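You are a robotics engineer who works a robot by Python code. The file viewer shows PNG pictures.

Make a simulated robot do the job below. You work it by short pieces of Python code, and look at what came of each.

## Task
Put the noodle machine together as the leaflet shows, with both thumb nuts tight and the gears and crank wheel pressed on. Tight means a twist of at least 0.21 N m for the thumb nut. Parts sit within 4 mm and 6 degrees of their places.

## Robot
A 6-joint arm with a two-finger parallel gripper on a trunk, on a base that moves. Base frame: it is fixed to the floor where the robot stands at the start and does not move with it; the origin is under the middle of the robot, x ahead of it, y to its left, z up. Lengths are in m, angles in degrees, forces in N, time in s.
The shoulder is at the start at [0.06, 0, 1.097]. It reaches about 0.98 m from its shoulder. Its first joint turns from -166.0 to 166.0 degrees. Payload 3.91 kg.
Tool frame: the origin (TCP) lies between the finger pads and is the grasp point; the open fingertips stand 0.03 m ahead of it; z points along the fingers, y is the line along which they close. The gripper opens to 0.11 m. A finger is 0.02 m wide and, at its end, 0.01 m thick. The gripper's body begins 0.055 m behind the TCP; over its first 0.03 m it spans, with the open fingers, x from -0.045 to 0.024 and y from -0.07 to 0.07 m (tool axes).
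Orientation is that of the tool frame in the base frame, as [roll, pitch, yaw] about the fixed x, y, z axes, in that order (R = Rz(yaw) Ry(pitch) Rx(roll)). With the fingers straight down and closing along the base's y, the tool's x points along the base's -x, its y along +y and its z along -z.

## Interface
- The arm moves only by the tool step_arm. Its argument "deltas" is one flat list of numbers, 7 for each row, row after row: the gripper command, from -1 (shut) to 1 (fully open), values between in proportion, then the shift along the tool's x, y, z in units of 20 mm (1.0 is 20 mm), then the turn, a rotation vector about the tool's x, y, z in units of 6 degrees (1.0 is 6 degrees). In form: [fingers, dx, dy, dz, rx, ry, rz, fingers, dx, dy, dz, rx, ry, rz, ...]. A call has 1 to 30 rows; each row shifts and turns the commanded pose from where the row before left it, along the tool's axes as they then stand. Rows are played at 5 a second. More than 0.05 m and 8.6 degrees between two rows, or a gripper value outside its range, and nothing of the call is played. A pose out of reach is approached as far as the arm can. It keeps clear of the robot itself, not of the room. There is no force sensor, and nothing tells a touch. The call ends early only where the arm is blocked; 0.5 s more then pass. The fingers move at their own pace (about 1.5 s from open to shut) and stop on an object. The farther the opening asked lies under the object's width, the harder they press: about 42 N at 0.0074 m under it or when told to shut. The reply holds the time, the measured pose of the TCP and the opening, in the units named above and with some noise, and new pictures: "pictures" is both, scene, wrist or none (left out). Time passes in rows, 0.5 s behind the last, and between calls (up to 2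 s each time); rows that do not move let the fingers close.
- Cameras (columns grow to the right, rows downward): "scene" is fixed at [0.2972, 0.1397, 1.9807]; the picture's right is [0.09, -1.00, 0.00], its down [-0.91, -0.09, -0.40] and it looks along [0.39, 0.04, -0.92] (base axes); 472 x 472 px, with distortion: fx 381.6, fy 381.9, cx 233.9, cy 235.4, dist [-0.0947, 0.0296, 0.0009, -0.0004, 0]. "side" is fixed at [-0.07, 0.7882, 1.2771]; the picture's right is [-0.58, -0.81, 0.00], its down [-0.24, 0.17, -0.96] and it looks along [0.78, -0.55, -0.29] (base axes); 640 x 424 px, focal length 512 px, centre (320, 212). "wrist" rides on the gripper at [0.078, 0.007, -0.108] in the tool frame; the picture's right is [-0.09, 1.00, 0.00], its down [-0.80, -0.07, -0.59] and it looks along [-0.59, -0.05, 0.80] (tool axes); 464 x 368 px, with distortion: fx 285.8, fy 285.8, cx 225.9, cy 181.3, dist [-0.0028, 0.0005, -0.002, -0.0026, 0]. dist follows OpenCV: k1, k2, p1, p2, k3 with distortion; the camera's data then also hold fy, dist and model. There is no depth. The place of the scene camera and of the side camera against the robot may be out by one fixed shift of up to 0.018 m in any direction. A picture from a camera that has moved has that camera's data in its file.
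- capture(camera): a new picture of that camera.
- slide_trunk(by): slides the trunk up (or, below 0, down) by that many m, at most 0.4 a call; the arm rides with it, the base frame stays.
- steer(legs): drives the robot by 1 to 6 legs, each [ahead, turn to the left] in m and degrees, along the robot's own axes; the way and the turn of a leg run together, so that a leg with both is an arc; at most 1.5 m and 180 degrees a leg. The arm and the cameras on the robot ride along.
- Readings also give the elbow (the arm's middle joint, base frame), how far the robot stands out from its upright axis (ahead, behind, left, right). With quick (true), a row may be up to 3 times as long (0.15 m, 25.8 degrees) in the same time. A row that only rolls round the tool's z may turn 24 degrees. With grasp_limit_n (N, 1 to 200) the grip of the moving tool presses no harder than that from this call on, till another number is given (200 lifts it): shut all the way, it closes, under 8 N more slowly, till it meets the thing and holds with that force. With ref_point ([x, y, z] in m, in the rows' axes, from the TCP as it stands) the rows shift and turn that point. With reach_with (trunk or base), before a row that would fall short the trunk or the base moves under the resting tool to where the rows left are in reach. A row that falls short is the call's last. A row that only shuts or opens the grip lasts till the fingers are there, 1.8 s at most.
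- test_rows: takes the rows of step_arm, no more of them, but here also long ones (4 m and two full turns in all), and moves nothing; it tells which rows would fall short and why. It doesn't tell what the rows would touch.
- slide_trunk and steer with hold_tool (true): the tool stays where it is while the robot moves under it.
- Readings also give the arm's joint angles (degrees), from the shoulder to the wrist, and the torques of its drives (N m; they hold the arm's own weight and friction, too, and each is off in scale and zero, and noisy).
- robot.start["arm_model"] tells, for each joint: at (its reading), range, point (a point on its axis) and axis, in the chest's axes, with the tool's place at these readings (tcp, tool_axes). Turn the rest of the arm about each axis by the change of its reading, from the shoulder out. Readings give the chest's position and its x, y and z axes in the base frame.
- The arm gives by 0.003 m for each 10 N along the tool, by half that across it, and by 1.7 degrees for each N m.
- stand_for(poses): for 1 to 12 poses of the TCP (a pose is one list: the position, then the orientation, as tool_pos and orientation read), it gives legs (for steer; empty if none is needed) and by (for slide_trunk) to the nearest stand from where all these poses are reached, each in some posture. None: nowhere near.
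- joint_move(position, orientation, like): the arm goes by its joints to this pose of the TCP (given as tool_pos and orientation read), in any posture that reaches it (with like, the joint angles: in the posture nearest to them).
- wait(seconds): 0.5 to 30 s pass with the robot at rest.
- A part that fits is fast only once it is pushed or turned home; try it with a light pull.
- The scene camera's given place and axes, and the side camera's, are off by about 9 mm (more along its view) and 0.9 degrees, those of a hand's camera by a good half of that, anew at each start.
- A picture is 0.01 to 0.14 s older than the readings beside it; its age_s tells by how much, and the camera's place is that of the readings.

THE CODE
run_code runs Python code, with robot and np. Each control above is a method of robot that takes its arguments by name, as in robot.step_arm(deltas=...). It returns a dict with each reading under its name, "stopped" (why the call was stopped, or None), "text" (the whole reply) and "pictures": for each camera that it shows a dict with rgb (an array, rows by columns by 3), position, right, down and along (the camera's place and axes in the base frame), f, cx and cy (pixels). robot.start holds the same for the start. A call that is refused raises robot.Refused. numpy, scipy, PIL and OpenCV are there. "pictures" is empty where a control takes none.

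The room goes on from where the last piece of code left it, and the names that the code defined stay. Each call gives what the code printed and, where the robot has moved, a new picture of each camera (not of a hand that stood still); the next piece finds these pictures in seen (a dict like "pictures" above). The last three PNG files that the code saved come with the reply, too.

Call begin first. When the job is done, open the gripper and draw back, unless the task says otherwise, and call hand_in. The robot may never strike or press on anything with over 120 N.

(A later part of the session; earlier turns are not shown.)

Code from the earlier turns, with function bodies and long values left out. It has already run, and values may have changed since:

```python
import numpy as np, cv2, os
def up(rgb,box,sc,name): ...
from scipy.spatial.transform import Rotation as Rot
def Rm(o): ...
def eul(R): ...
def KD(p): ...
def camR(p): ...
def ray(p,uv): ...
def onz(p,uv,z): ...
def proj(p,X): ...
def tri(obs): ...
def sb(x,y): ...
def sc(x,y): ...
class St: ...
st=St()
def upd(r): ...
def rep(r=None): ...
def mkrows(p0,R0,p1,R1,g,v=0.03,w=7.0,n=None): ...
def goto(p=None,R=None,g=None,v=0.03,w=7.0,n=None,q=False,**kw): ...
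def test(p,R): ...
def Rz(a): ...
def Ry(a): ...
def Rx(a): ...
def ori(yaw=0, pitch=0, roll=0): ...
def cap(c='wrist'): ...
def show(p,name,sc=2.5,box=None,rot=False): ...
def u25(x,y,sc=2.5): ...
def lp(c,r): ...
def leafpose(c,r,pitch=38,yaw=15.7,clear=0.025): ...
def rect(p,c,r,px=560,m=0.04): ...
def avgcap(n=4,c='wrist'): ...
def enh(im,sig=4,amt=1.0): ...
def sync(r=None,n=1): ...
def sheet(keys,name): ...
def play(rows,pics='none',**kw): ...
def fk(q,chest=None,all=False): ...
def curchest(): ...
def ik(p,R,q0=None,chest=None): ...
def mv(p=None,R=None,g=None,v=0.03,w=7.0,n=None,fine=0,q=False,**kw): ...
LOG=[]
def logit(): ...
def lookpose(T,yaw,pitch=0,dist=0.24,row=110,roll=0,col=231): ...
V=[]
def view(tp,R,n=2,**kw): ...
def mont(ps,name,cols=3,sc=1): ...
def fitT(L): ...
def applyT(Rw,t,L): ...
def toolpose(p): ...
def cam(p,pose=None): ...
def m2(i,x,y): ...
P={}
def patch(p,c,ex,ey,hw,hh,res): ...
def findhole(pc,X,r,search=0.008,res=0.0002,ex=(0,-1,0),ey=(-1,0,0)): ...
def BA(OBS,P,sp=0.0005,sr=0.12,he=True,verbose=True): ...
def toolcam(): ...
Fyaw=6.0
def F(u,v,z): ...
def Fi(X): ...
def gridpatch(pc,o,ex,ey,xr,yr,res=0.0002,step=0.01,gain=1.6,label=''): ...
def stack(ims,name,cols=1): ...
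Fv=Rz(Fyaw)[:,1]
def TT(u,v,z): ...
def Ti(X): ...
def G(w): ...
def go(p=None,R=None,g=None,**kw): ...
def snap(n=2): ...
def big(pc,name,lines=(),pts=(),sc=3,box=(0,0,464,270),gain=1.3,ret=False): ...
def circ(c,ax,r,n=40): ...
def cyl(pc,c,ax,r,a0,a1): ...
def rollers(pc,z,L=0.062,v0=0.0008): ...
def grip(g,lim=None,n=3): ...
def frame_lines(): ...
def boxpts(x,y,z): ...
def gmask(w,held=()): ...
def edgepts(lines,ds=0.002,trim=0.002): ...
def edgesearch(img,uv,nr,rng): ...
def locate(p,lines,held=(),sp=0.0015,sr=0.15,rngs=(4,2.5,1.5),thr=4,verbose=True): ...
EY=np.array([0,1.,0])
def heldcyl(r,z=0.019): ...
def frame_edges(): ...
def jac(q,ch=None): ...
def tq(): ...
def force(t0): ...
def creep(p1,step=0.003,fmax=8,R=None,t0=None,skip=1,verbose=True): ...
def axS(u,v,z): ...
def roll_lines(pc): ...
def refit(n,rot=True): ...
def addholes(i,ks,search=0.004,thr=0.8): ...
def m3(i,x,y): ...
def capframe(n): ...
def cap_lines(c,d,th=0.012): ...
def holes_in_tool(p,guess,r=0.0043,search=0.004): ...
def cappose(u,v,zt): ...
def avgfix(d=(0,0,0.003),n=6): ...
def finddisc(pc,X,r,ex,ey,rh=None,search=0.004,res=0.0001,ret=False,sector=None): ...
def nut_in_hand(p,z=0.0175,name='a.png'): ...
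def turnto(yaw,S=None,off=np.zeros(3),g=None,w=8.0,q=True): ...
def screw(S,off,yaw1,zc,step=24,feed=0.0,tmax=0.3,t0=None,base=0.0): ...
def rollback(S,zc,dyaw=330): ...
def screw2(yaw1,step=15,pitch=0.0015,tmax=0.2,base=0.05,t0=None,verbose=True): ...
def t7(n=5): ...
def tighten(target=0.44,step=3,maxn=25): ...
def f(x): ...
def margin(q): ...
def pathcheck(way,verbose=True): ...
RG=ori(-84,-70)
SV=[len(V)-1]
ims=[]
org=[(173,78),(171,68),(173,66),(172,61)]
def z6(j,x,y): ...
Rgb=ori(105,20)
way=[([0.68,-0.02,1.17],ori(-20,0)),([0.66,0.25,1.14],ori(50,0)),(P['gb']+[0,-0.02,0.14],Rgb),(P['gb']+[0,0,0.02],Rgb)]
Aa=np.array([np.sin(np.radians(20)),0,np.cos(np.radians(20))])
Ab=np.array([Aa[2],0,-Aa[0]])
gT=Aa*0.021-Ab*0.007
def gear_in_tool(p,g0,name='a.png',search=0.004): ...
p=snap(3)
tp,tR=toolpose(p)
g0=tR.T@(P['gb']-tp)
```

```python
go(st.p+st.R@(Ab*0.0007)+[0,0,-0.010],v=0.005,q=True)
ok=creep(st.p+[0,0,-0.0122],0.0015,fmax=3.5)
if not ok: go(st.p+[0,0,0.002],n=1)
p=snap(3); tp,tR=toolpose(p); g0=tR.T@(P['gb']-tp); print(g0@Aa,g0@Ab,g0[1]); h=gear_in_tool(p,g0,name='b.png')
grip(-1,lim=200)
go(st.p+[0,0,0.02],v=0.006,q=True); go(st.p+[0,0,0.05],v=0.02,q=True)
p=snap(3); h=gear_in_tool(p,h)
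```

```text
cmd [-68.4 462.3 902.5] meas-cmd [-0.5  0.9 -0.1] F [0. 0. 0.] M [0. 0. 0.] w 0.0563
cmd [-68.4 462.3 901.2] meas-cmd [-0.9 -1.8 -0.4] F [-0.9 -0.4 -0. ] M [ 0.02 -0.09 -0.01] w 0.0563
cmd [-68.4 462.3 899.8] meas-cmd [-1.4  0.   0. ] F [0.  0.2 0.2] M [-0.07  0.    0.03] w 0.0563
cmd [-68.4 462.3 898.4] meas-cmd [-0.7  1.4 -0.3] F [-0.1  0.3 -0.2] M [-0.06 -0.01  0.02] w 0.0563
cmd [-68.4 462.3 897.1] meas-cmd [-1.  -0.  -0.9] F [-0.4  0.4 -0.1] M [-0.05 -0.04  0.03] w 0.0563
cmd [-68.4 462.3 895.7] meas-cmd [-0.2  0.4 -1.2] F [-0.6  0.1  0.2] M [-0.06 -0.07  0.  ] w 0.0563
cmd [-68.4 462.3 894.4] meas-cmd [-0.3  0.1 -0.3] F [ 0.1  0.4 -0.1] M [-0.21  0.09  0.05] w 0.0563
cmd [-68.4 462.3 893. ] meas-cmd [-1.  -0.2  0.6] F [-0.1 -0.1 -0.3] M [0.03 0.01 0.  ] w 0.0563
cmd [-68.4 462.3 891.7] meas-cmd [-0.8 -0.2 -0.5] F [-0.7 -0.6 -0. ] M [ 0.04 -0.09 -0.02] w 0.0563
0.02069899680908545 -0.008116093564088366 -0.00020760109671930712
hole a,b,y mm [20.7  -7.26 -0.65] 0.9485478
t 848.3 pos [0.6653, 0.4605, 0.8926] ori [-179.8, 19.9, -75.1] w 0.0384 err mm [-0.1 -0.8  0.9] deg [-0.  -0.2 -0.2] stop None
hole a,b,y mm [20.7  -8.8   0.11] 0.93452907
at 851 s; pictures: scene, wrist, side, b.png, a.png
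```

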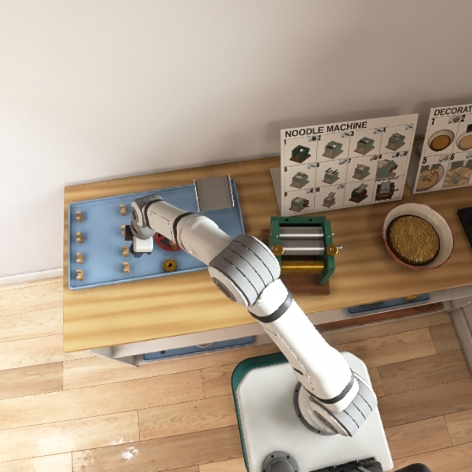

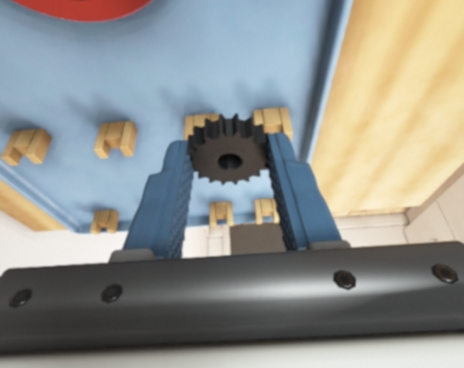

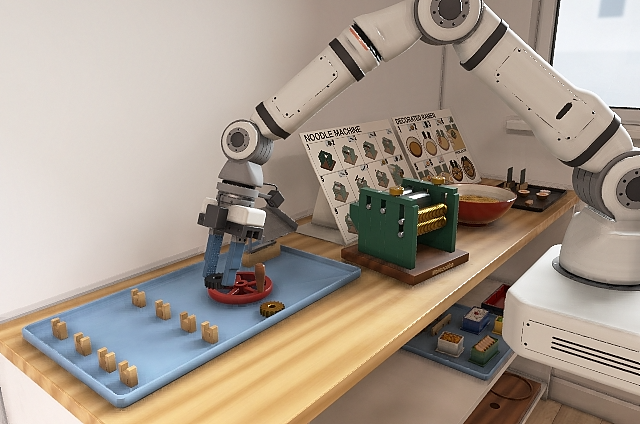

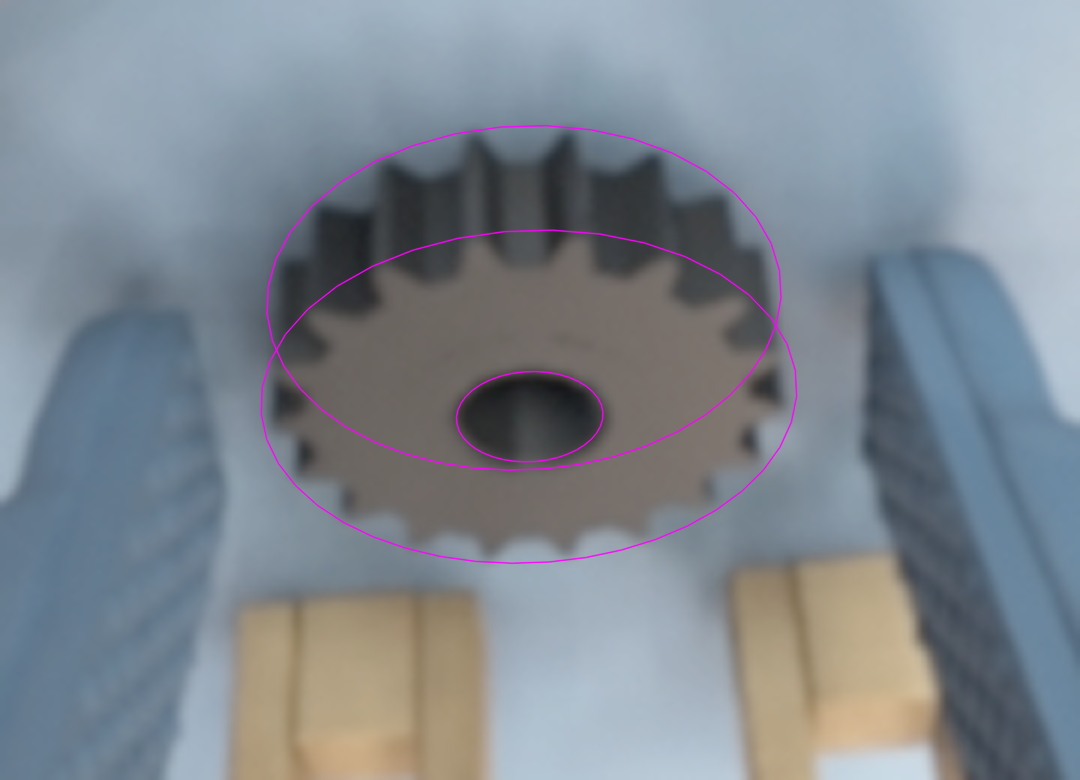

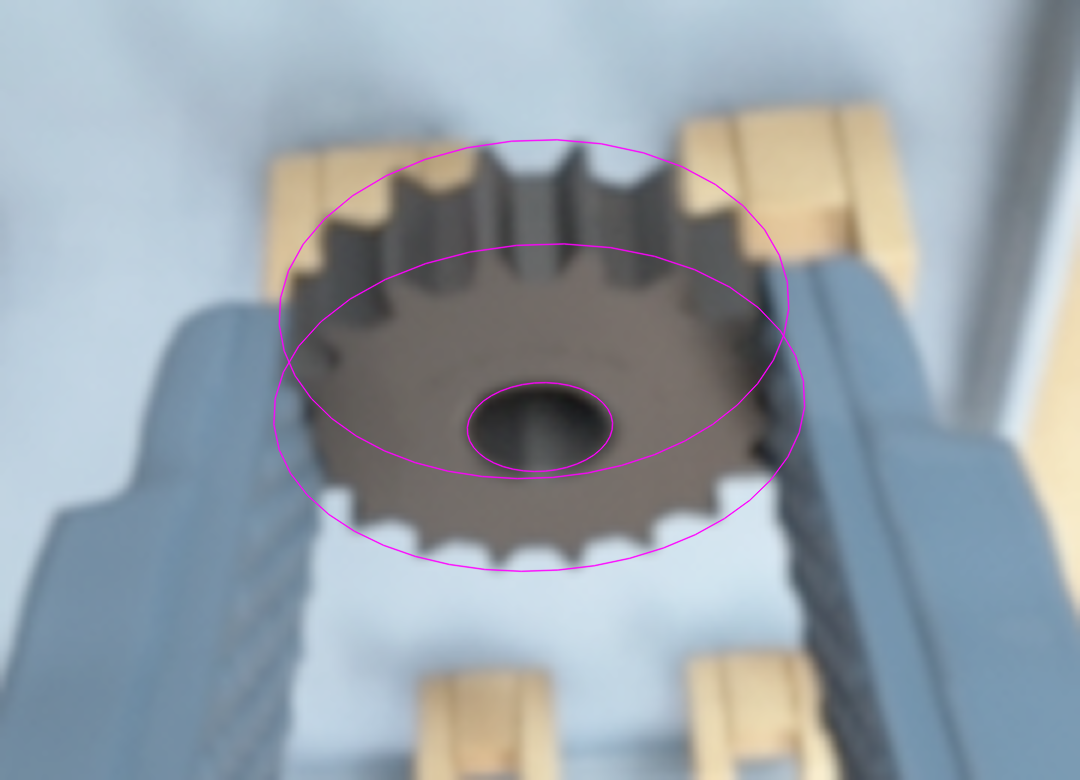

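```python
gH=Aa*0.0202-Ab*0.0082
def gpose(sh,v,du=0,dz=0): 
    s_=Fi(P[sh]); return F(s_[0]+du,v,s_[2]+dz)-RG@gH
way=[([0.66,0.42,1.14],ori(80,10)),([0.66,0.2,1.16],ori(30,0)),([0.69,-0.03,1.17],ori(-30,0)),(F(-.05,-.15,1.15),ori(-84,0)),(F(-.047,-.19,1.08),RG),(gpose('short',-.16),RG)]
if pathcheck(way):
    for w_ in way: go(*w_,q=True)
    n0=len(LOG)
    for v in(-.152,-.144,-.136,-.128): go(gpose('short',v),RG,q=True)
    refit(5)
    go(gpose('short',-.119),RG,v=0.005)
    p=snap(3); h=gear_in_tool(p,gH,name=None); pc=cam(p); tp,tR=toolpose(p); print(Fi(tp+tR@gH))
    def shaft_lines(pc):
        o=[]
        for k in('long','short'):
            o+=cyl(pc,P[k],Fv,.006,0.0015,0.0345 if k=='long' else 0.0152)+[circ(P[k],Fv,.0045)]
        return o
    big(pc,'a.png',shaft_lines(pc)+[(circ(tp+tR@gH,tR@Aa,.0062),(0,255,255))],sc=5,box=(100,50,330,210),gain=1.6)
```

```text
q [-37.  29.   0.  81.   5.  61. -29.]
q [-23.  10.   0. 105.   0.  65.   9.]
q [  7.   0.   0. 115.   0.  65.  38.]
q [ 23.   9.   0. 108.   0.  63.  77.]
q [ 47.  37.   0. 100.  49.  98.  33.]
q [ 47.  46.   0. 101.  49.  91.  26.]
max ik err 0.00, min joint margin 17, J6 43..98, axis-to-bowl 0.079
rot [-0.2511 -0.1234 -0.2233] shift [-0.0857 -0.2346  2.2604] rms mm [0.4043 0.976  0.5889] deg [0.0493 0.0126 0.048 ]
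t 865.7 pos [0.748, -0.1334, 0.9938] ori [179.8, -70.3, 96.5] w 0.0384 err mm [-1.8  1.2 -1. ] deg [ 0.3 -0.   0.3] stop None
hole a,b,y mm [20.2  -7.84 -0.04] 0.922455
[-0.0476 -0.1184  0.9863]
at 866 s; pictures: scene, wrist, side, a.png
```

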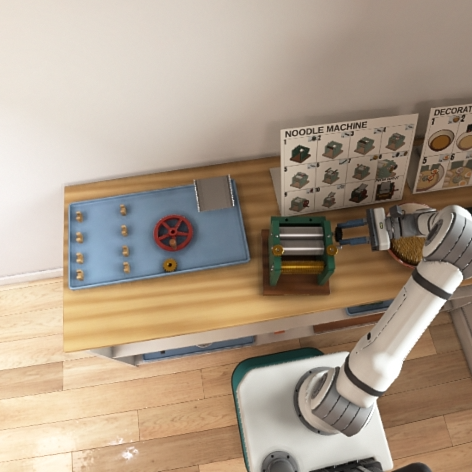

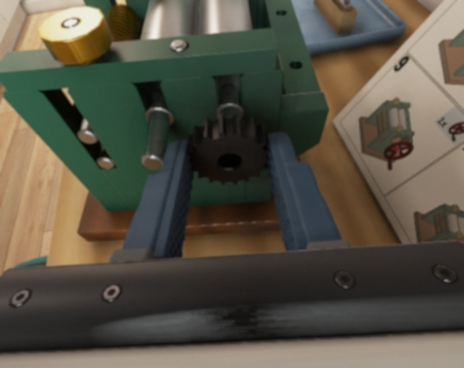

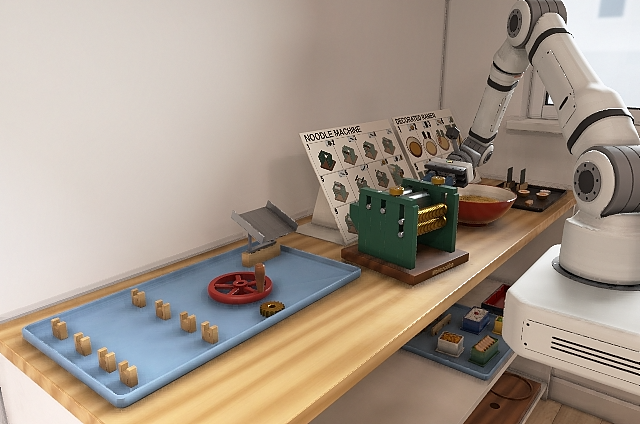

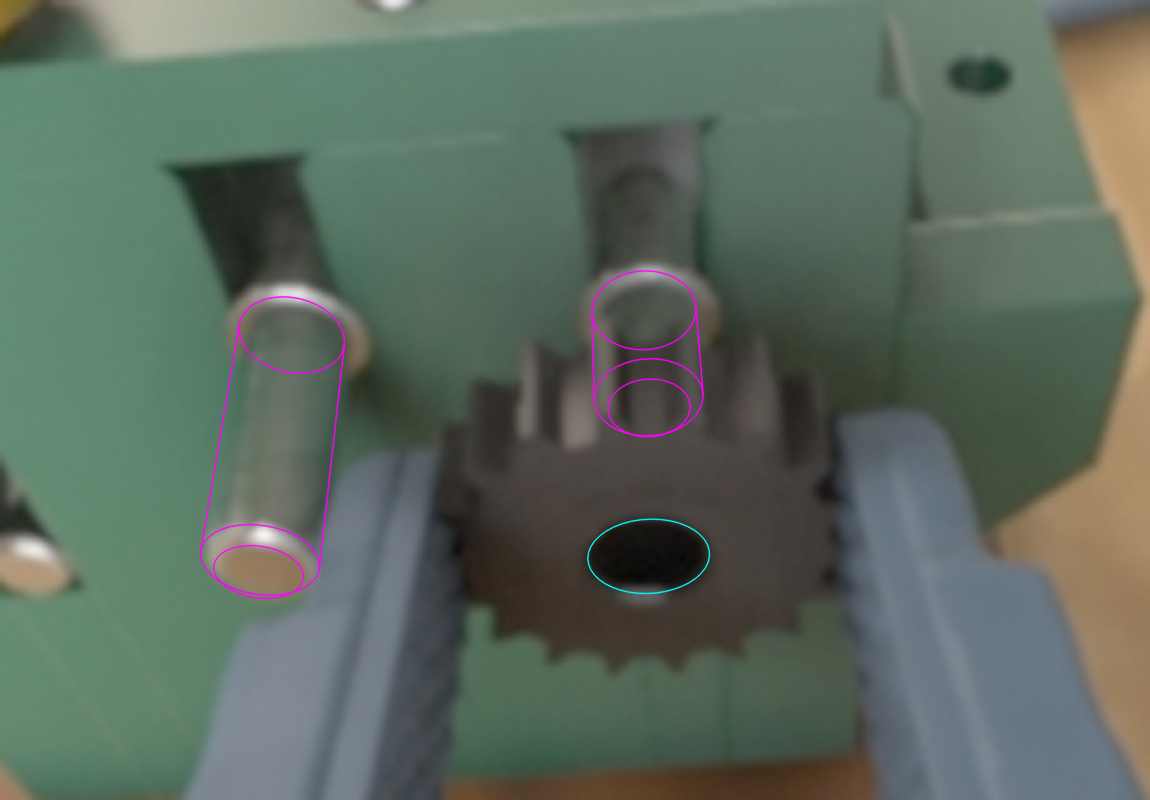

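```python
du=0.0012
go(gpose('short',-.117,du),RG,n=1,q=True)
ok=creep(gpose('short',-.096,du),0.0012,fmax=8,skip=2); t0=st.t0
p=snap(3); h=gear_in_tool(p,gH,name=None); pc=cam(p); tp,tR=toolpose(p); print(Fi(tp+tR@gH))
big(pc,'a.png',shaft_lines(pc)+[(circ(tp+tR@gH,tR@Aa,.0062),(0,255,255))],sc=5,box=(100,50,330,210),gain=1.6)
```

```text
cmd [ -45.6 -136.   994.8] meas-cmd [-0.9 -0.2 -0.9] F [0. 0. 0.] M [0. 0. 0.] w 0.0384
cmd [ -45.6 -134.9  994.8] meas-cmd [-1.   1.2 -1.1] F [0. 0. 0.] M [0. 0. 0.] w 0.0384
cmd [ -45.6 -133.7  994.8] meas-cmd [ 0.6  0.8 -3. ] F [-0.  -0.6 -0.7] M [0.13 0.04 0.06] w 0.0384
cmd [ -45.6 -132.5  994.8] meas-cmd [-0.6 -0.3 -0.9] F [ 0.1 -0.  -0.1] M [0.04 0.01 0.02] w 0.0384
cmd [ -45.6 -131.4  994.8] meas-cmd [-0.1  0.2 -0.8] F [-0.  -0.9 -0. ] M [0.05 0.04 0.05] w 0.0384
cmd [ -45.6 -130.2  994.8] meas-cmd [-1.2  0.9 -1.1] F [ 0.1 -0.4 -0.1] M [0.05 0.03 0.03] w 0.0384
cmd [ -45.6 -129.   994.8] meas-cmd [-0.8  1.3 -2.1] F [ 0.3 -1.  -1.1] M [0.25 0.02 0.1 ] w 0.0384
cmd [ -45.6 -127.9  994.8] meas-cmd [-1.7  0.2 -2. ] F [ 0.7 -1.2 -0.9] M [0.25 0.1  0.22] w 0.0384
cmd [ -45.6 -126.7  994.8] meas-cmd [-0.2 -0.  -1.1] F [ 0.5  0.7 -0.3] M [-0.07  0.07 -0.03] w 0.0384
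cmd [ -45.6 -125.5  994.8] meas-cmd [-1.3 -0.2 -2.5] F [ 0.4 -0.4 -0.7] M [0.01 0.03 0.05] w 0.0384
cmd [ -45.6 -124.4  994.8] meas-cmd [-0.4  0.5 -0.6] F [ 0.1  0.3 -1.2] M [ 0.03 -0.03 -0.02] w 0.0384
cmd [ -45.6 -123.2  994.8] meas-cmd [-0.8 -0.8 -1. ] F [ 0.3  0.5 -1.1] M [-0.03 -0.   -0.01] w 0.0384
cmd [ -45.6 -122.   994.8] meas-cmd [-0.4 -1.3 -1.8] F [ 0.3  0.1 -1.1] M [0.02 0.   0.01] w 0.0384
cmd [ -45.6 -120.9  994.8] meas-cmd [-1.2  0.3 -1.9] F [ 0.3  0.7 -1.5] M [0.03 0.01 0.02] w 0.0384
cmd [ -45.6 -119.7  994.8] meas-cmd [-0.  -0.2 -1.1] F [ 0.2  1.  -1.5] M [ 0.06 -0.01 -0.01] w 0.0384
cmd [ -45.6 -118.5  994.8] meas-cmd [-0.8 -0.2 -2.1] F [ 0.6 -0.8 -1.5] M [0.16 0.1  0.18] w 0.0384
cmd [ -45.6 -117.4  994.8] meas-cmd [-0.8  0.9 -0.5] F [ 0.5 -0.  -1.4] M [0.09 0.05 0.12] w 0.0384
cmd [ -45.6 -116.2  994.8] meas-cmd [-0.3 -0.  -1.2] F [ 1.8  0.2 -4.4] M [0.44 0.14 0.25] w 0.0384
hole a,b,y mm [ 20.2  -12.84   4.66] -0.08787233
[-0.046  -0.0961  0.9862]
at 876 s; pictures: scene, wrist, side, a.png
```

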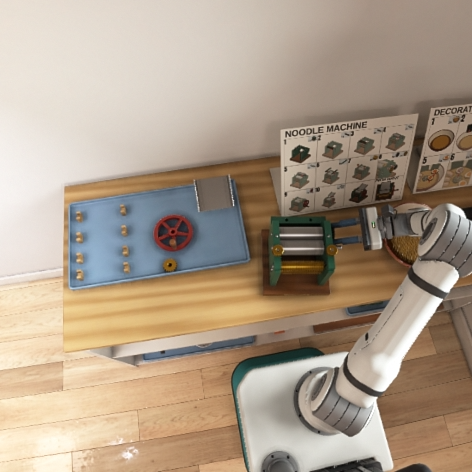

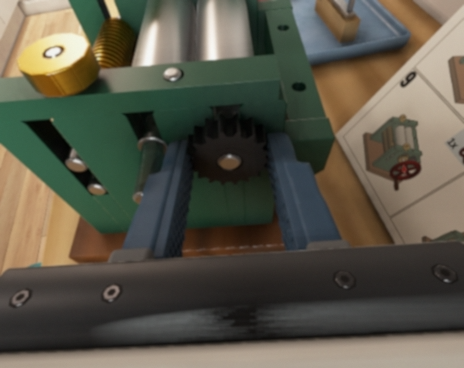

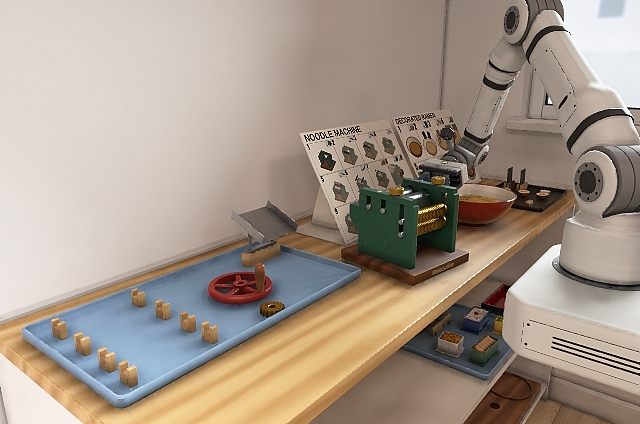

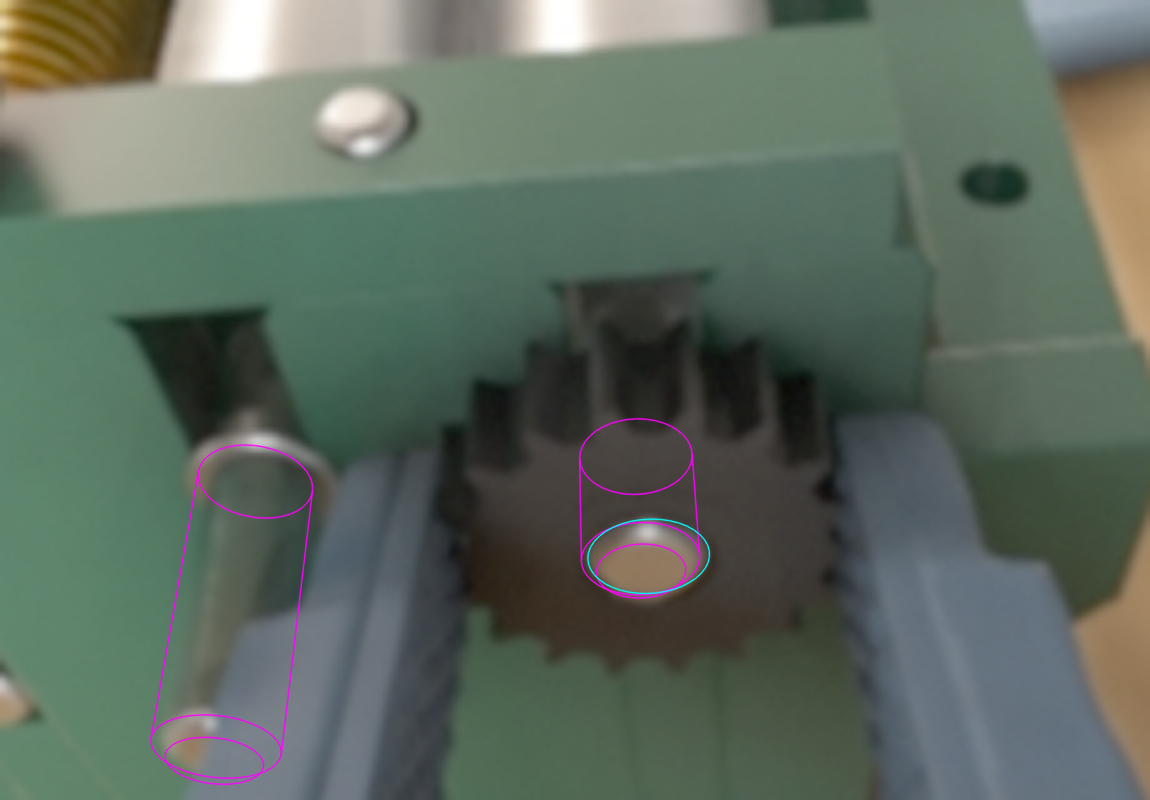

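```python
go(st.p+[0,0,0.0006],n=1,q=True)
ok=creep(st.p+Fv*0.014,0.0008,fmax=20,t0=t0)
p=snap(3); pc=cam(p); tp,tR=toolpose(p); print(Fi(tp+tR@gH))
big(pc,'a.png',shaft_lines(pc)+[(circ(tp+tR@gH,tR@Aa,.0062),(0,255,255))],sc=5,box=(100,50,330,210),gain=1.6)
```

```text
cmd [ -45.6 -115.4  995.4] meas-cmd [-0.3 -0.8 -1.8] F [ 1.   1.  -1.9] M [0.34 0.1  0.19] w 0.0384
cmd [ -45.6 -114.6  995.4] meas-cmd [-0.3 -1.6 -1.8] F [ 0.5  4.3 -1. ] M [ 0.07  0.   -0.03] w 0.0384
cmd [ -45.6 -113.9  995.4] meas-cmd [ 0.4 -1.7 -1.1] F [ 1.   2.3 -1.2] M [0.36 0.14 0.26] w 0.0384
cmd [ -45.6 -113.1  995.4] meas-cmd [ 0.4 -2.5 -1.1] F [1.2 7.3 2.9] M [0.07 0.13 0.06] w 0.0384
cmd [ -45.6 -112.3  995.4] meas-cmd [ 0.4 -3.3 -1. ] F [1.5 9.6 2.7] M [0.13 0.1  0.  ] w 0.0384
cmd [ -45.6 -111.5  995.4] meas-cmd [ 0.4 -4.1 -1. ] F [1.7 8.7 2.6] M [0.18 0.11 0.16] w 0.0384
cmd [ -45.6 -110.8  995.4] meas-cmd [ 0.4 -4.9 -1. ] F [ 1.8 12.   2.7] M [ 0.15  0.03 -0.03] w 0.0384
cmd [ -45.6 -110.   995.4] meas-cmd [ 0.1 -5.6 -1. ] F [-0.2 12.1  2.5] M [0.28 0.04 0.05] w 0.0384
cmd [ -45.6 -109.2  995.4] meas-cmd [ 0.1 -6.4 -1. ] F [-0.3 12.5  3. ] M [0.16 0.04 0.03] w 0.0384
cmd [ -45.6 -108.4  995.4] meas-cmd [ 0.2 -7.2 -0.9] F [ 4.  15.   2.5] M [0.34 0.25 0.35] w 0.0384
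cmd [ -45.6 -107.6  995.4] meas-cmd [ 0.2 -8.  -0.9] F [ 3.1 17.9  3.4] M [0.18 0.16 0.08] w 0.0384
cmd [ -45.6 -106.9  995.4] meas-cmd [ 0.1 -8.7 -0.9] F [ 0.1 20.1  3.2] M [0.27 0.08 0.02] w 0.0385
contact
[-0.0463 -0.0918  0.9869]
at 880 s; pictures: scene, wrist, side, a.png
```

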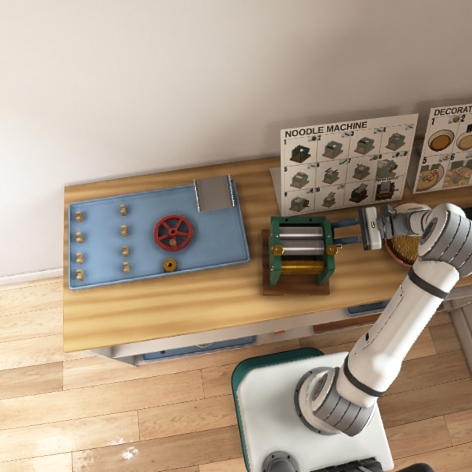

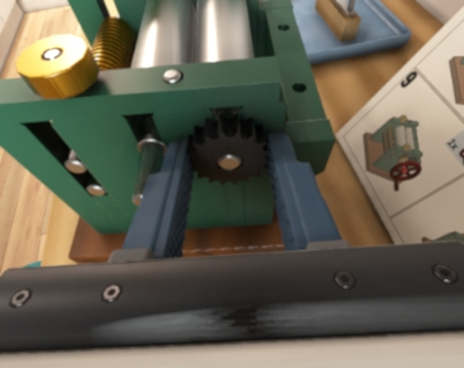

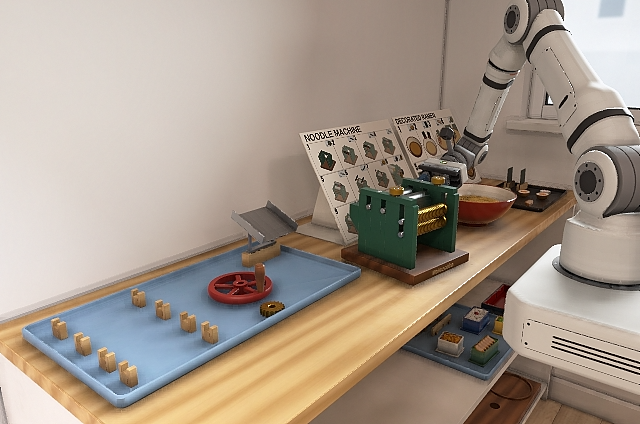

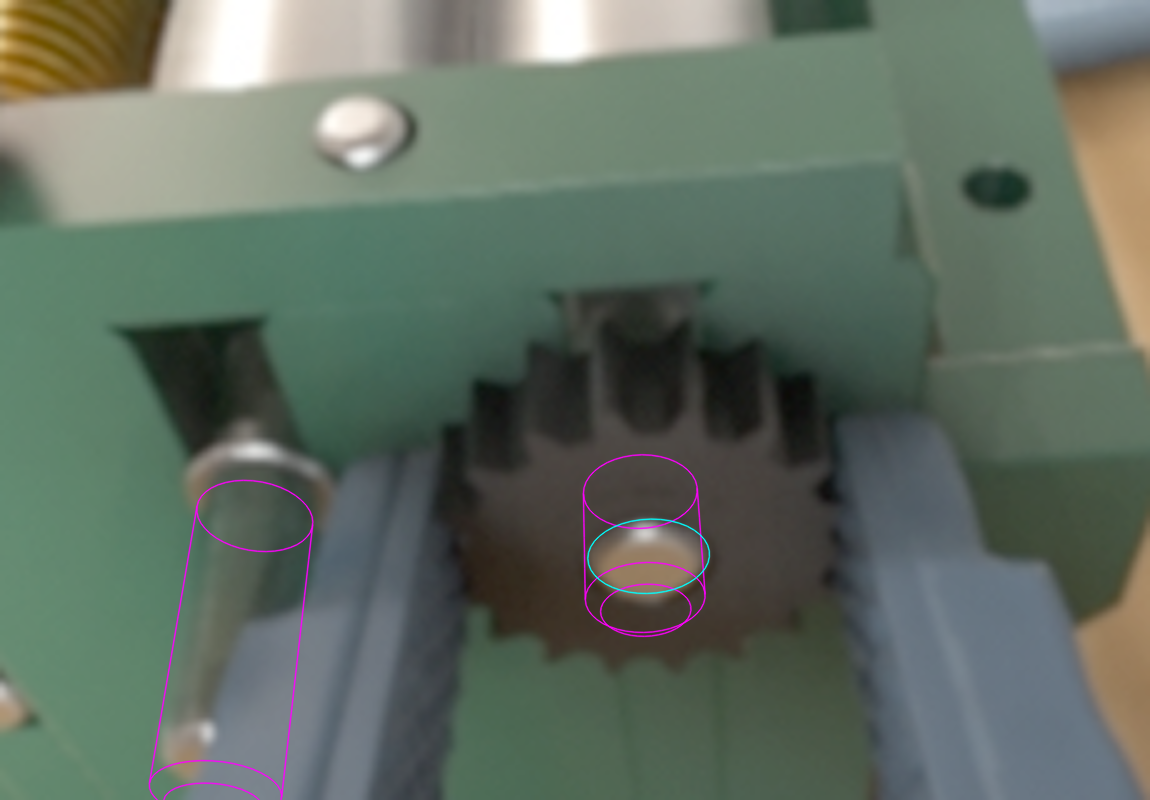

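```python
v0=st.p.copy()
go(st.p-Fv*0.006,v=0.002,q=True)
ok=creep(st.p-Fv*0.010,0.001,fmax=7,t0=t0)
p=snap(3); pc=cam(p); tp,tR=toolpose(p); print(Fi(tp+tR@gH))
big(pc,'a.png',[(circ(tp+tR@gH,tR@Aa,.0062),(0,255,255))],sc=5,box=(100,50,330,210),gain=1.6)
```

```text
cmd [ -45.6 -113.9  995.4] meas-cmd [ 0.2 -1.7 -0.9] F [1.7 1.9 1.3] M [0.5  0.17 0.19] w 0.0385
cmd [ -45.6 -114.9  995.4] meas-cmd [ 0.2 -0.7 -1. ] F [ 1.6 -0.5  0.8] M [0.54 0.21 0.21] w 0.0385
cmd [ -45.6 -115.9  995.4] meas-cmd [ 0.2  0.3 -1. ] F [ 1.6 -2.6  1. ] M [0.5  0.18 0.29] w 0.0385
cmd [ -45.6 -116.9  995.4] meas-cmd [ 0.2  1.3 -1. ] F [ 1.6 -4.7  1. ] M [0.57 0.16 0.28] w 0.0385
cmd [ -45.6 -117.9  995.4] meas-cmd [ 0.3  1.8 -1. ] F [ 1.6 -5.   1. ] M [0.49 0.16 0.29] w 0.0385
cmd [ -45.6 -118.9  995.4] meas-cmd [ 0.6  1.7 -0.7] F [-0.6 -3.4  1.8] M [ 0.21 -0.01 -0.05] w 0.0385
cmd [ -45.6 -119.9  995.4] meas-cmd [ 0.6  2.7 -0.7] F [ 0.3 -3.9  1.5] M [0.35 0.08 0.1 ] w 0.0385
cmd [ -45.6 -120.9  995.4] meas-cmd [-0.5  2.3 -0.8] F [ 2.3 -5.2  1.3] M [0.24 0.21 0.37] w 0.0385
cmd [ -45.6 -121.9  995.4] meas-cmd [-0.5  3.3 -0.8] F [ 1.1 -9.9  1.1] M [0.51 0.1  0.29] w 0.0385
contact
[-0.0461 -0.0997  0.9868]
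at 885 s; pictures: scene, wrist, side, a.png
```

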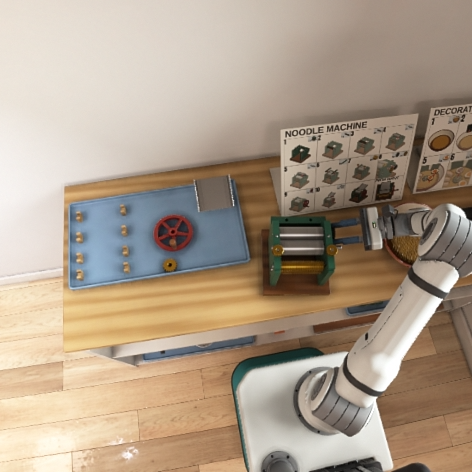

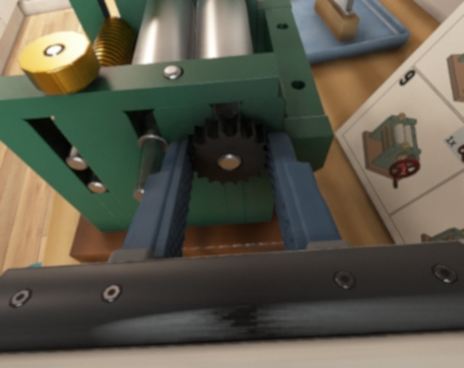

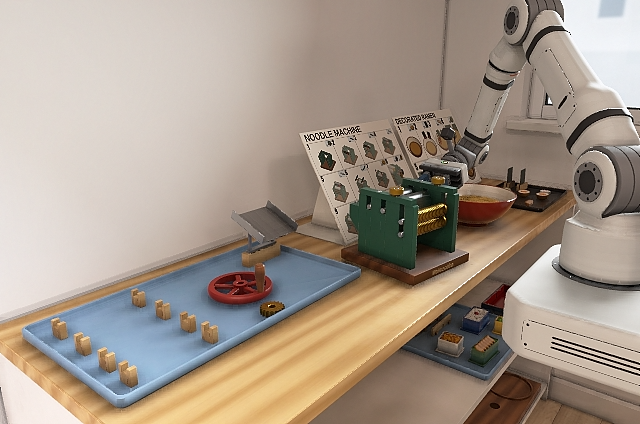

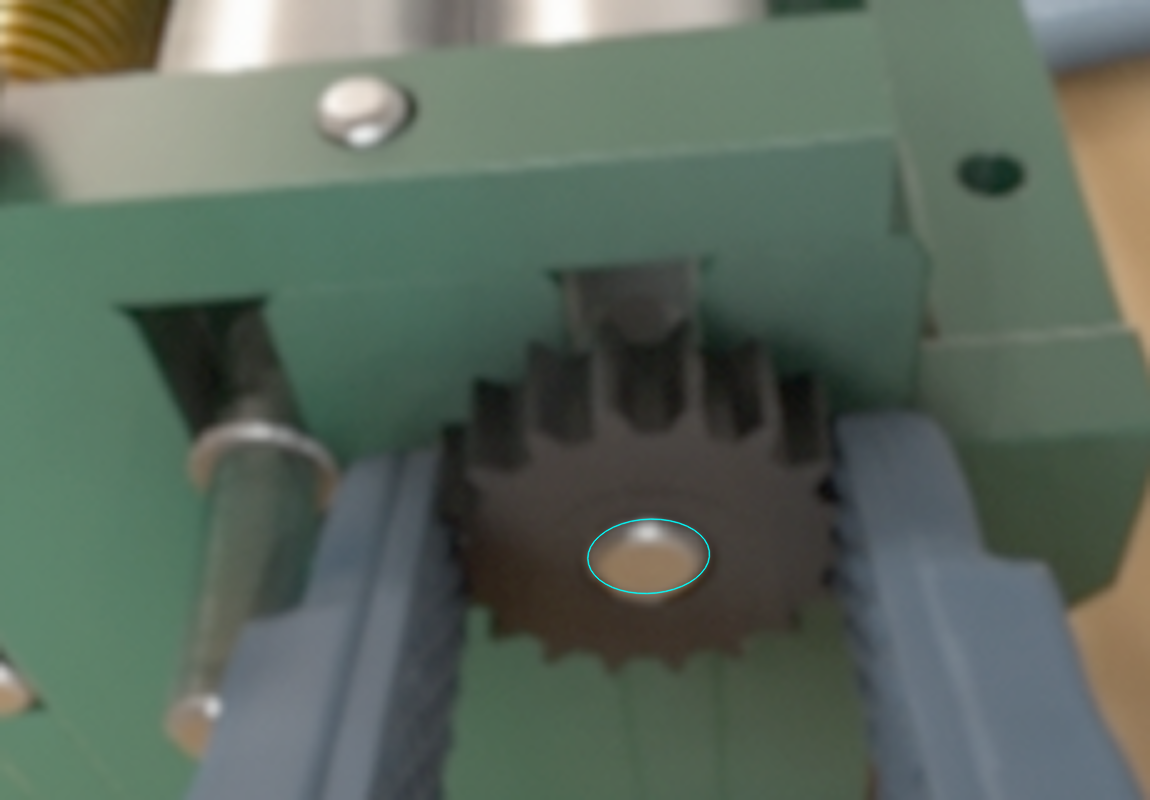

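```python
go(v0-Fv*0.004,v=0.002,q=True)
ok=creep(st.p+Fv*0.013,0.001,fmax=35,t0=t0)
p=snap(3); pc=cam(p); tp,tR=toolpose(p); print(Fi(tp+tR@gH))
big(pc,'a.png',[(circ(tp+tR@gH,tR@Aa,.0062),(0,255,255))],sc=5,box=(100,50,330,210),gain=1.6)
```

```text
cmd [ -45.6 -109.9  995.4] meas-cmd [-0.7 -5.6 -0.7] F [ 0.  11.8  3.4] M [0.18 0.   0.13] w 0.0385
cmd [ -45.6 -108.9  995.4] meas-cmd [-0.7 -6.5 -0.6] F [-0.  13.9  3.8] M [0.18 0.05 0.08] w 0.0385
cmd [ -45.6 -107.9  995.4] meas-cmd [-0.7 -7.5 -0.6] F [ 0.4 15.6  3.8] M [0.22 0.09 0.14] w 0.0385
cmd [ -45.6 -106.9  995.4] meas-cmd [-0.7 -8.5 -0.6] F [ 4.  16.7  4. ] M [0.38 0.24 0.35] w 0.0385
cmd [ -45.6 -105.9  995.4] meas-cmd [-0.7 -9.5 -0.6] F [ 2.8 20.2  4.8] M [0.18 0.06 0.04] w 0.0385
cmd [ -45.6 -104.9  995.4] meas-cmd [ -0.7 -10.5  -0.5] F [ 2.9 22.2  5.1] M [0.18 0.09 0.01] w 0.0385
cmd [ -45.6 -103.9  995.4] meas-cmd [ -0.7 -11.5  -0.5] F [ 0.9 24.2  4.7] M [0.2  0.16 0.1 ] w 0.0385
cmd [ -45.6 -102.9  995.4] meas-cmd [ -0.7 -12.4  -0.5] F [ 0.6 26.4  4.9] M [0.3  0.12 0.02] w 0.0385
cmd [ -45.6 -101.9  995.4] meas-cmd [ -0.7 -13.4  -0.5] F [ 0.8 28.8  5.1] M [0.3  0.16 0.04] w 0.0385
cmd [ -45.6 -100.9  995.4] meas-cmd [ -0.7 -14.4  -0.4] F [ 4.3 27.   5.1] M [0.53 0.29 0.25] w 0.0385
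PROBLEM None aim [ 0.7469 -0.0954  0.9954]
t: 890.1
tool_pos: [0.7478, -0.1105, 0.9951]
orientation: [179.1, -69.2, 97.1]
width: 0.0385
joint angles: [40.3, 41.8, 0.0, 108.6, 53.9, 85.5, 24.9]
joint torques: [-14.7, -21.9, 0.15, 0.11, 2.73, 3.96, 0.15]
elbow: [0.5689, -0.2106, 1.3707]
joints allow a turn about the tool's z of: [140.0, -190.0]
trunk travel left (down, up): [-0.524, 0.086]
robot x, y, heading: [0.2429, -0.1037, 15.9]
stands out: [0.529, 0.26, 0.263, 0.384]
chest position: [0.2452, -0.1075, 1.0982]
chest axes: [[0.9615, 0.2749, 0.0004], [-0.2749, 0.9615, 0.0032], [0.0005, -0.0032, 1.0]]
Traceback (most recent call last):
  File "code100", line 3, in <module>
    ok=creep(st.p+Fv*0.013,0.001,fmax=35,t0=t0)
  File "code34", line 15, in creep
    goto(p0+d*L*i/n,R,n=1,q=True)
    ~~~~^^^^^^^^^^^^^^^^^^^^^^^^^
  File "code3", line 30, in goto
    r=play(mkrows(st.p,st.R,p,R,g,v,w,n),**kw)
  File "code11", line 11, in play
    print('PROBLEM',r['stopped'],'aim',st.p); print(r['text']); sync(r); raise RuntimeError('move failed')
                                                                         ^^^^^^^^^^^^^^^^^^^^^^^^^^^^^^^^^
RuntimeError: move failed
at 890 s; pictures: scene, wrist, side
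```

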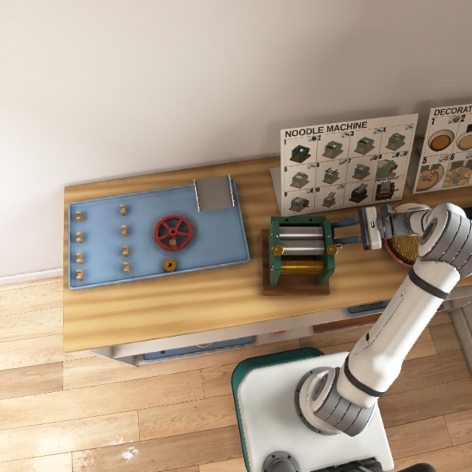

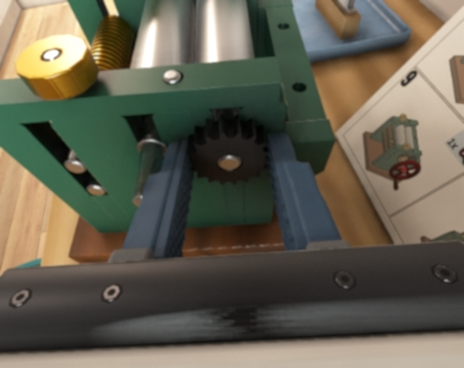

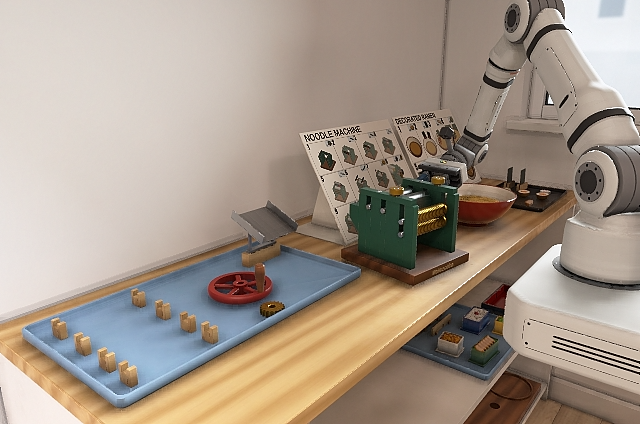

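```python
st.p=F(-.0456,-.0999,.9954); st.R=RG.copy(); print(st.p)
def play(rows,pics='none',**kw):
    for i in range(0,len(rows),30):
        ch=rows[i:i+30]
        r=robot.step_arm(deltas=[float(x) for row in ch for x in row],pictures=pics if i+30>=len(rows) else 'none',**kw)
        for row in ch:
            st.p=st.p+st.R@np.array(row[1:4])*0.02; st.R=st.R@Rot.from_rotvec(np.radians(np.array(row[4:7])*6)).as_matrix(); st.g=row[0]
        upd(r)
        if r['stopped'] or 'short' in r['text'] or np.linalg.norm(st.mp-st.p)>0.025:
            print('PROBLEM',r['stopped'],'aim',st.p); print(r['text']); st.aim=(st.p.copy(),st.R.copy()); sync(r); raise RuntimeError('move failed')
    return r
for i in range(9):
    goto(st.p-Fv*0.002,n=1,q=True); f=Rz(Fyaw).T@force(t0)[:3]; print(np.round(Fi(st.p)*1e3,1),np.round(Rz(Fyaw).T@(st.mp-st.p)*1e3,1),np.round(f,1))
    if f[1]<0.5: break
p=snap(3); big(cam(p),'a.png',sc=5,box=(100,50,330,210),gain=1.6)
```

```text
[ 0.7469 -0.0954  0.9954]
[ -45.6 -101.9  995.4] [ -1.  -11.8  -0.3] [ 3.1 26.1  9. ]
[ -45.6 -103.9  995.4] [-1.1 -9.7 -0.4] [ 3.2 18.8  4.1]
[ -45.6 -105.9  995.4] [-1.1 -7.7 -0.4] [-0.7 17.7  4. ]
[ -45.6 -107.9  995.4] [-1.1 -5.7 -0.4] [ 2.9 12.7  3.4]
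[ -45.6 -109.9  995.4] [-1.1 -3.7 -0.5] [2.8 7.7 2.6]
[ -45.6 -111.9  995.4] [-1.1 -1.8 -0.5] [-1.1  4.1  2.4]
[ -45.6 -113.9  995.4] [-1.1  0.2 -0.6] [2.  1.5 1.8]
[ -45.6 -115.9  995.4] [-1.1  2.2 -0.6] [ 1.3 -5.   1.7]
at 893 s; pictures: scene, wrist, side, a.png
```

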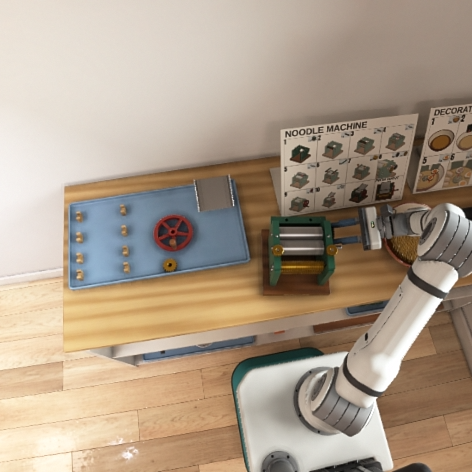

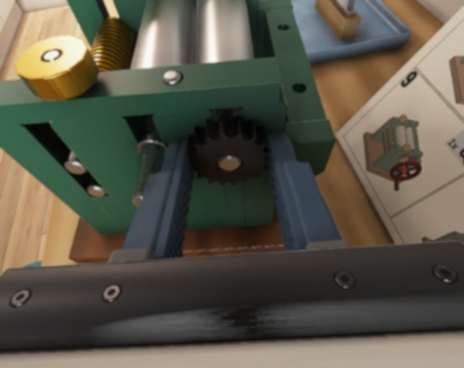

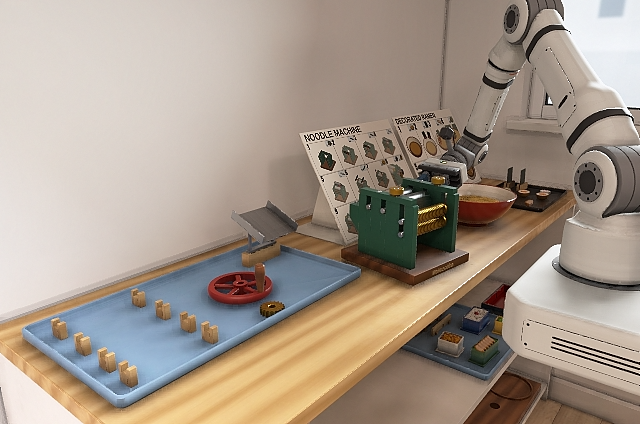

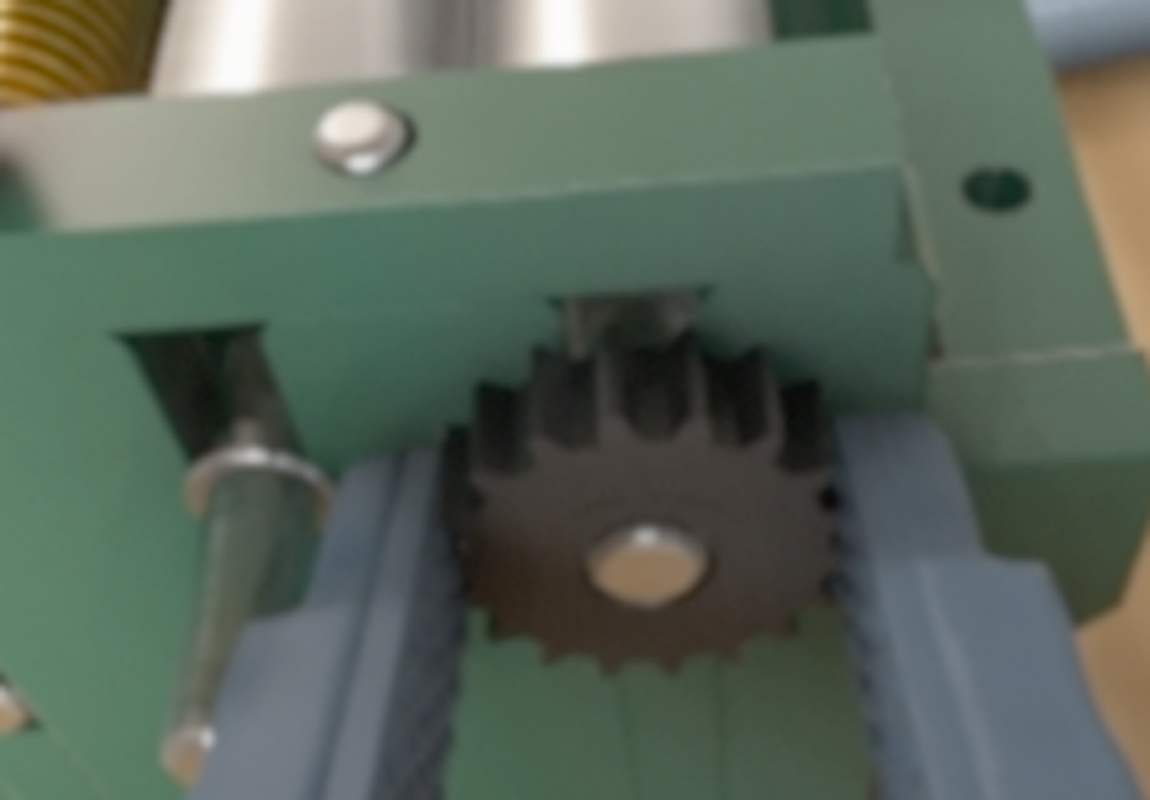

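```python
print(np.round(Fi(st.p)*1e3,1),np.round(Fi(st.mp)*1e3,1),st.last['width'])
go(st.p+Fv*0.0014,n=1)
r=grip(G(0.0435),n=4)
for i in range(3):
    go(st.p-Fv*0.003,n=1,q=True); print(np.round(Fi(st.p)*1e3,1),np.round((Fi(st.mp)-Fi(st.p))*1e3,1),st.last['width'])
p=snap(); pc=cam(p); big(pc,'a.png',shaft_lines(pc),sc=4,box=(100,40,360,240),gain=1.6)
```

```text
[ -45.6 -115.9  995.4] [ -46.7 -113.7  994.8] 0.0384
t 893.6 pos [0.7472, -0.1093, 0.9948] ori [179.7, -69.8, 96.4] w 0.0384 err mm [-1.2  0.6 -0.6] deg [-0.2 -0.1  0.1] stop None
t 895.0 pos [0.7474, -0.1094, 0.9952] ori [179.7, -70.4, 96.4] w 0.0435 err mm [-1.   0.5 -0.2] deg [ 0.4 -0.1  0.1] stop None
[ -45.6 -117.5  995.4] [-0.1  1.3 -0.6] 0.0435
[ -45.6 -120.5  995.4] [-2.2 -0.8 -0.1] 0.0435
[ -45.6 -123.5  995.4] [-1.4 -1.5 -0.7] 0.0435
at 897 s; pictures: scene, wrist, side, a.png
```

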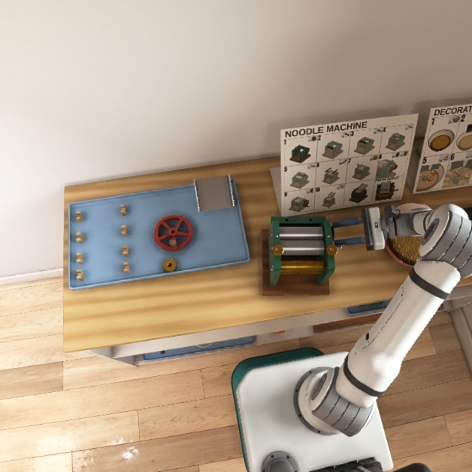

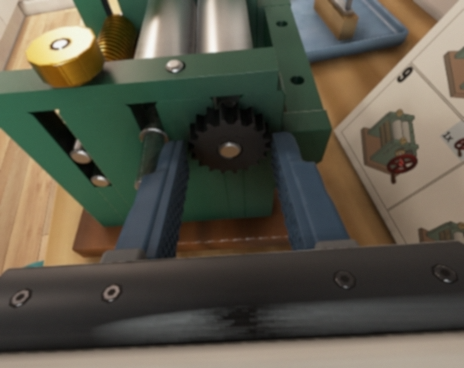

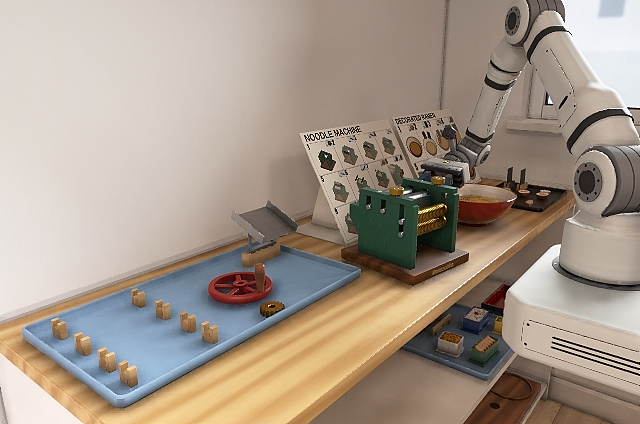

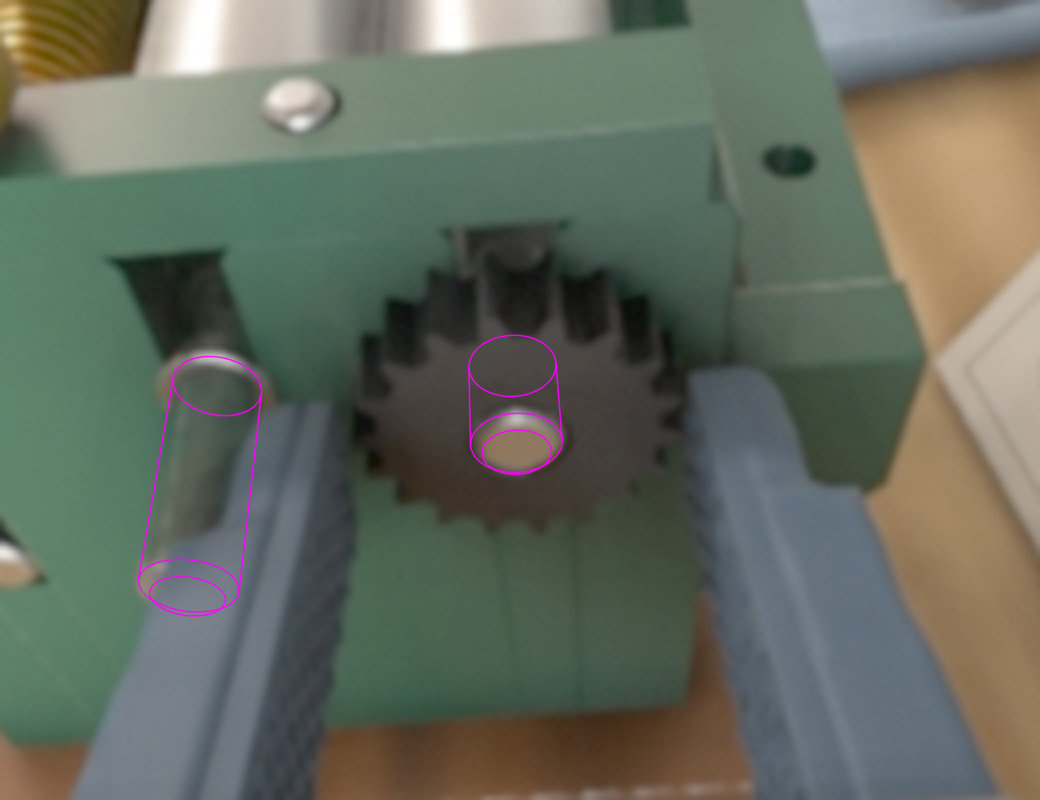

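```python
for i in range(5):
    go(st.p-Fv*0.008,n=1,q=True)
refit(8,rot=False)
p=snap(3); pc=cam(p); big(pc,'a.png',shaft_lines(pc),sc=5,box=(120,30,340,190),gain=1.8)
print(np.round(Fi(st.p)*1e3,1))
way=[(F(-.047,-.19,1.08),RG),(F(-.05,-.15,1.15),ori(-84,0)),([0.69,-0.03,1.17],ori(-30,0)),([0.66,0.2,1.16],ori(15,0)),(P['gy']+[-0.03,-0.01,0.2],ori(15,20))]
pathcheck(way)
```

```text
shift [-1.1174 -0.1986 -0.45  ]
[ -46.7 -163.6  995. ]
q [47. 37.  0. 99. 49. 98. 33.]
q [ 23.   9.   0. 107.   0.  63.  77.]
q [  8.   1.   0. 115.   0.  65.  38.]
q [-23.  10.   0. 105.   0.  65.  24.]
q [-45.  22.   0. 105. -22.  41.  61.]
max ik err 0.00, min joint margin 17, J6 41..98, axis-to-bowl 0.121
at 900 s; pictures: scene, wrist, side, a.png
```

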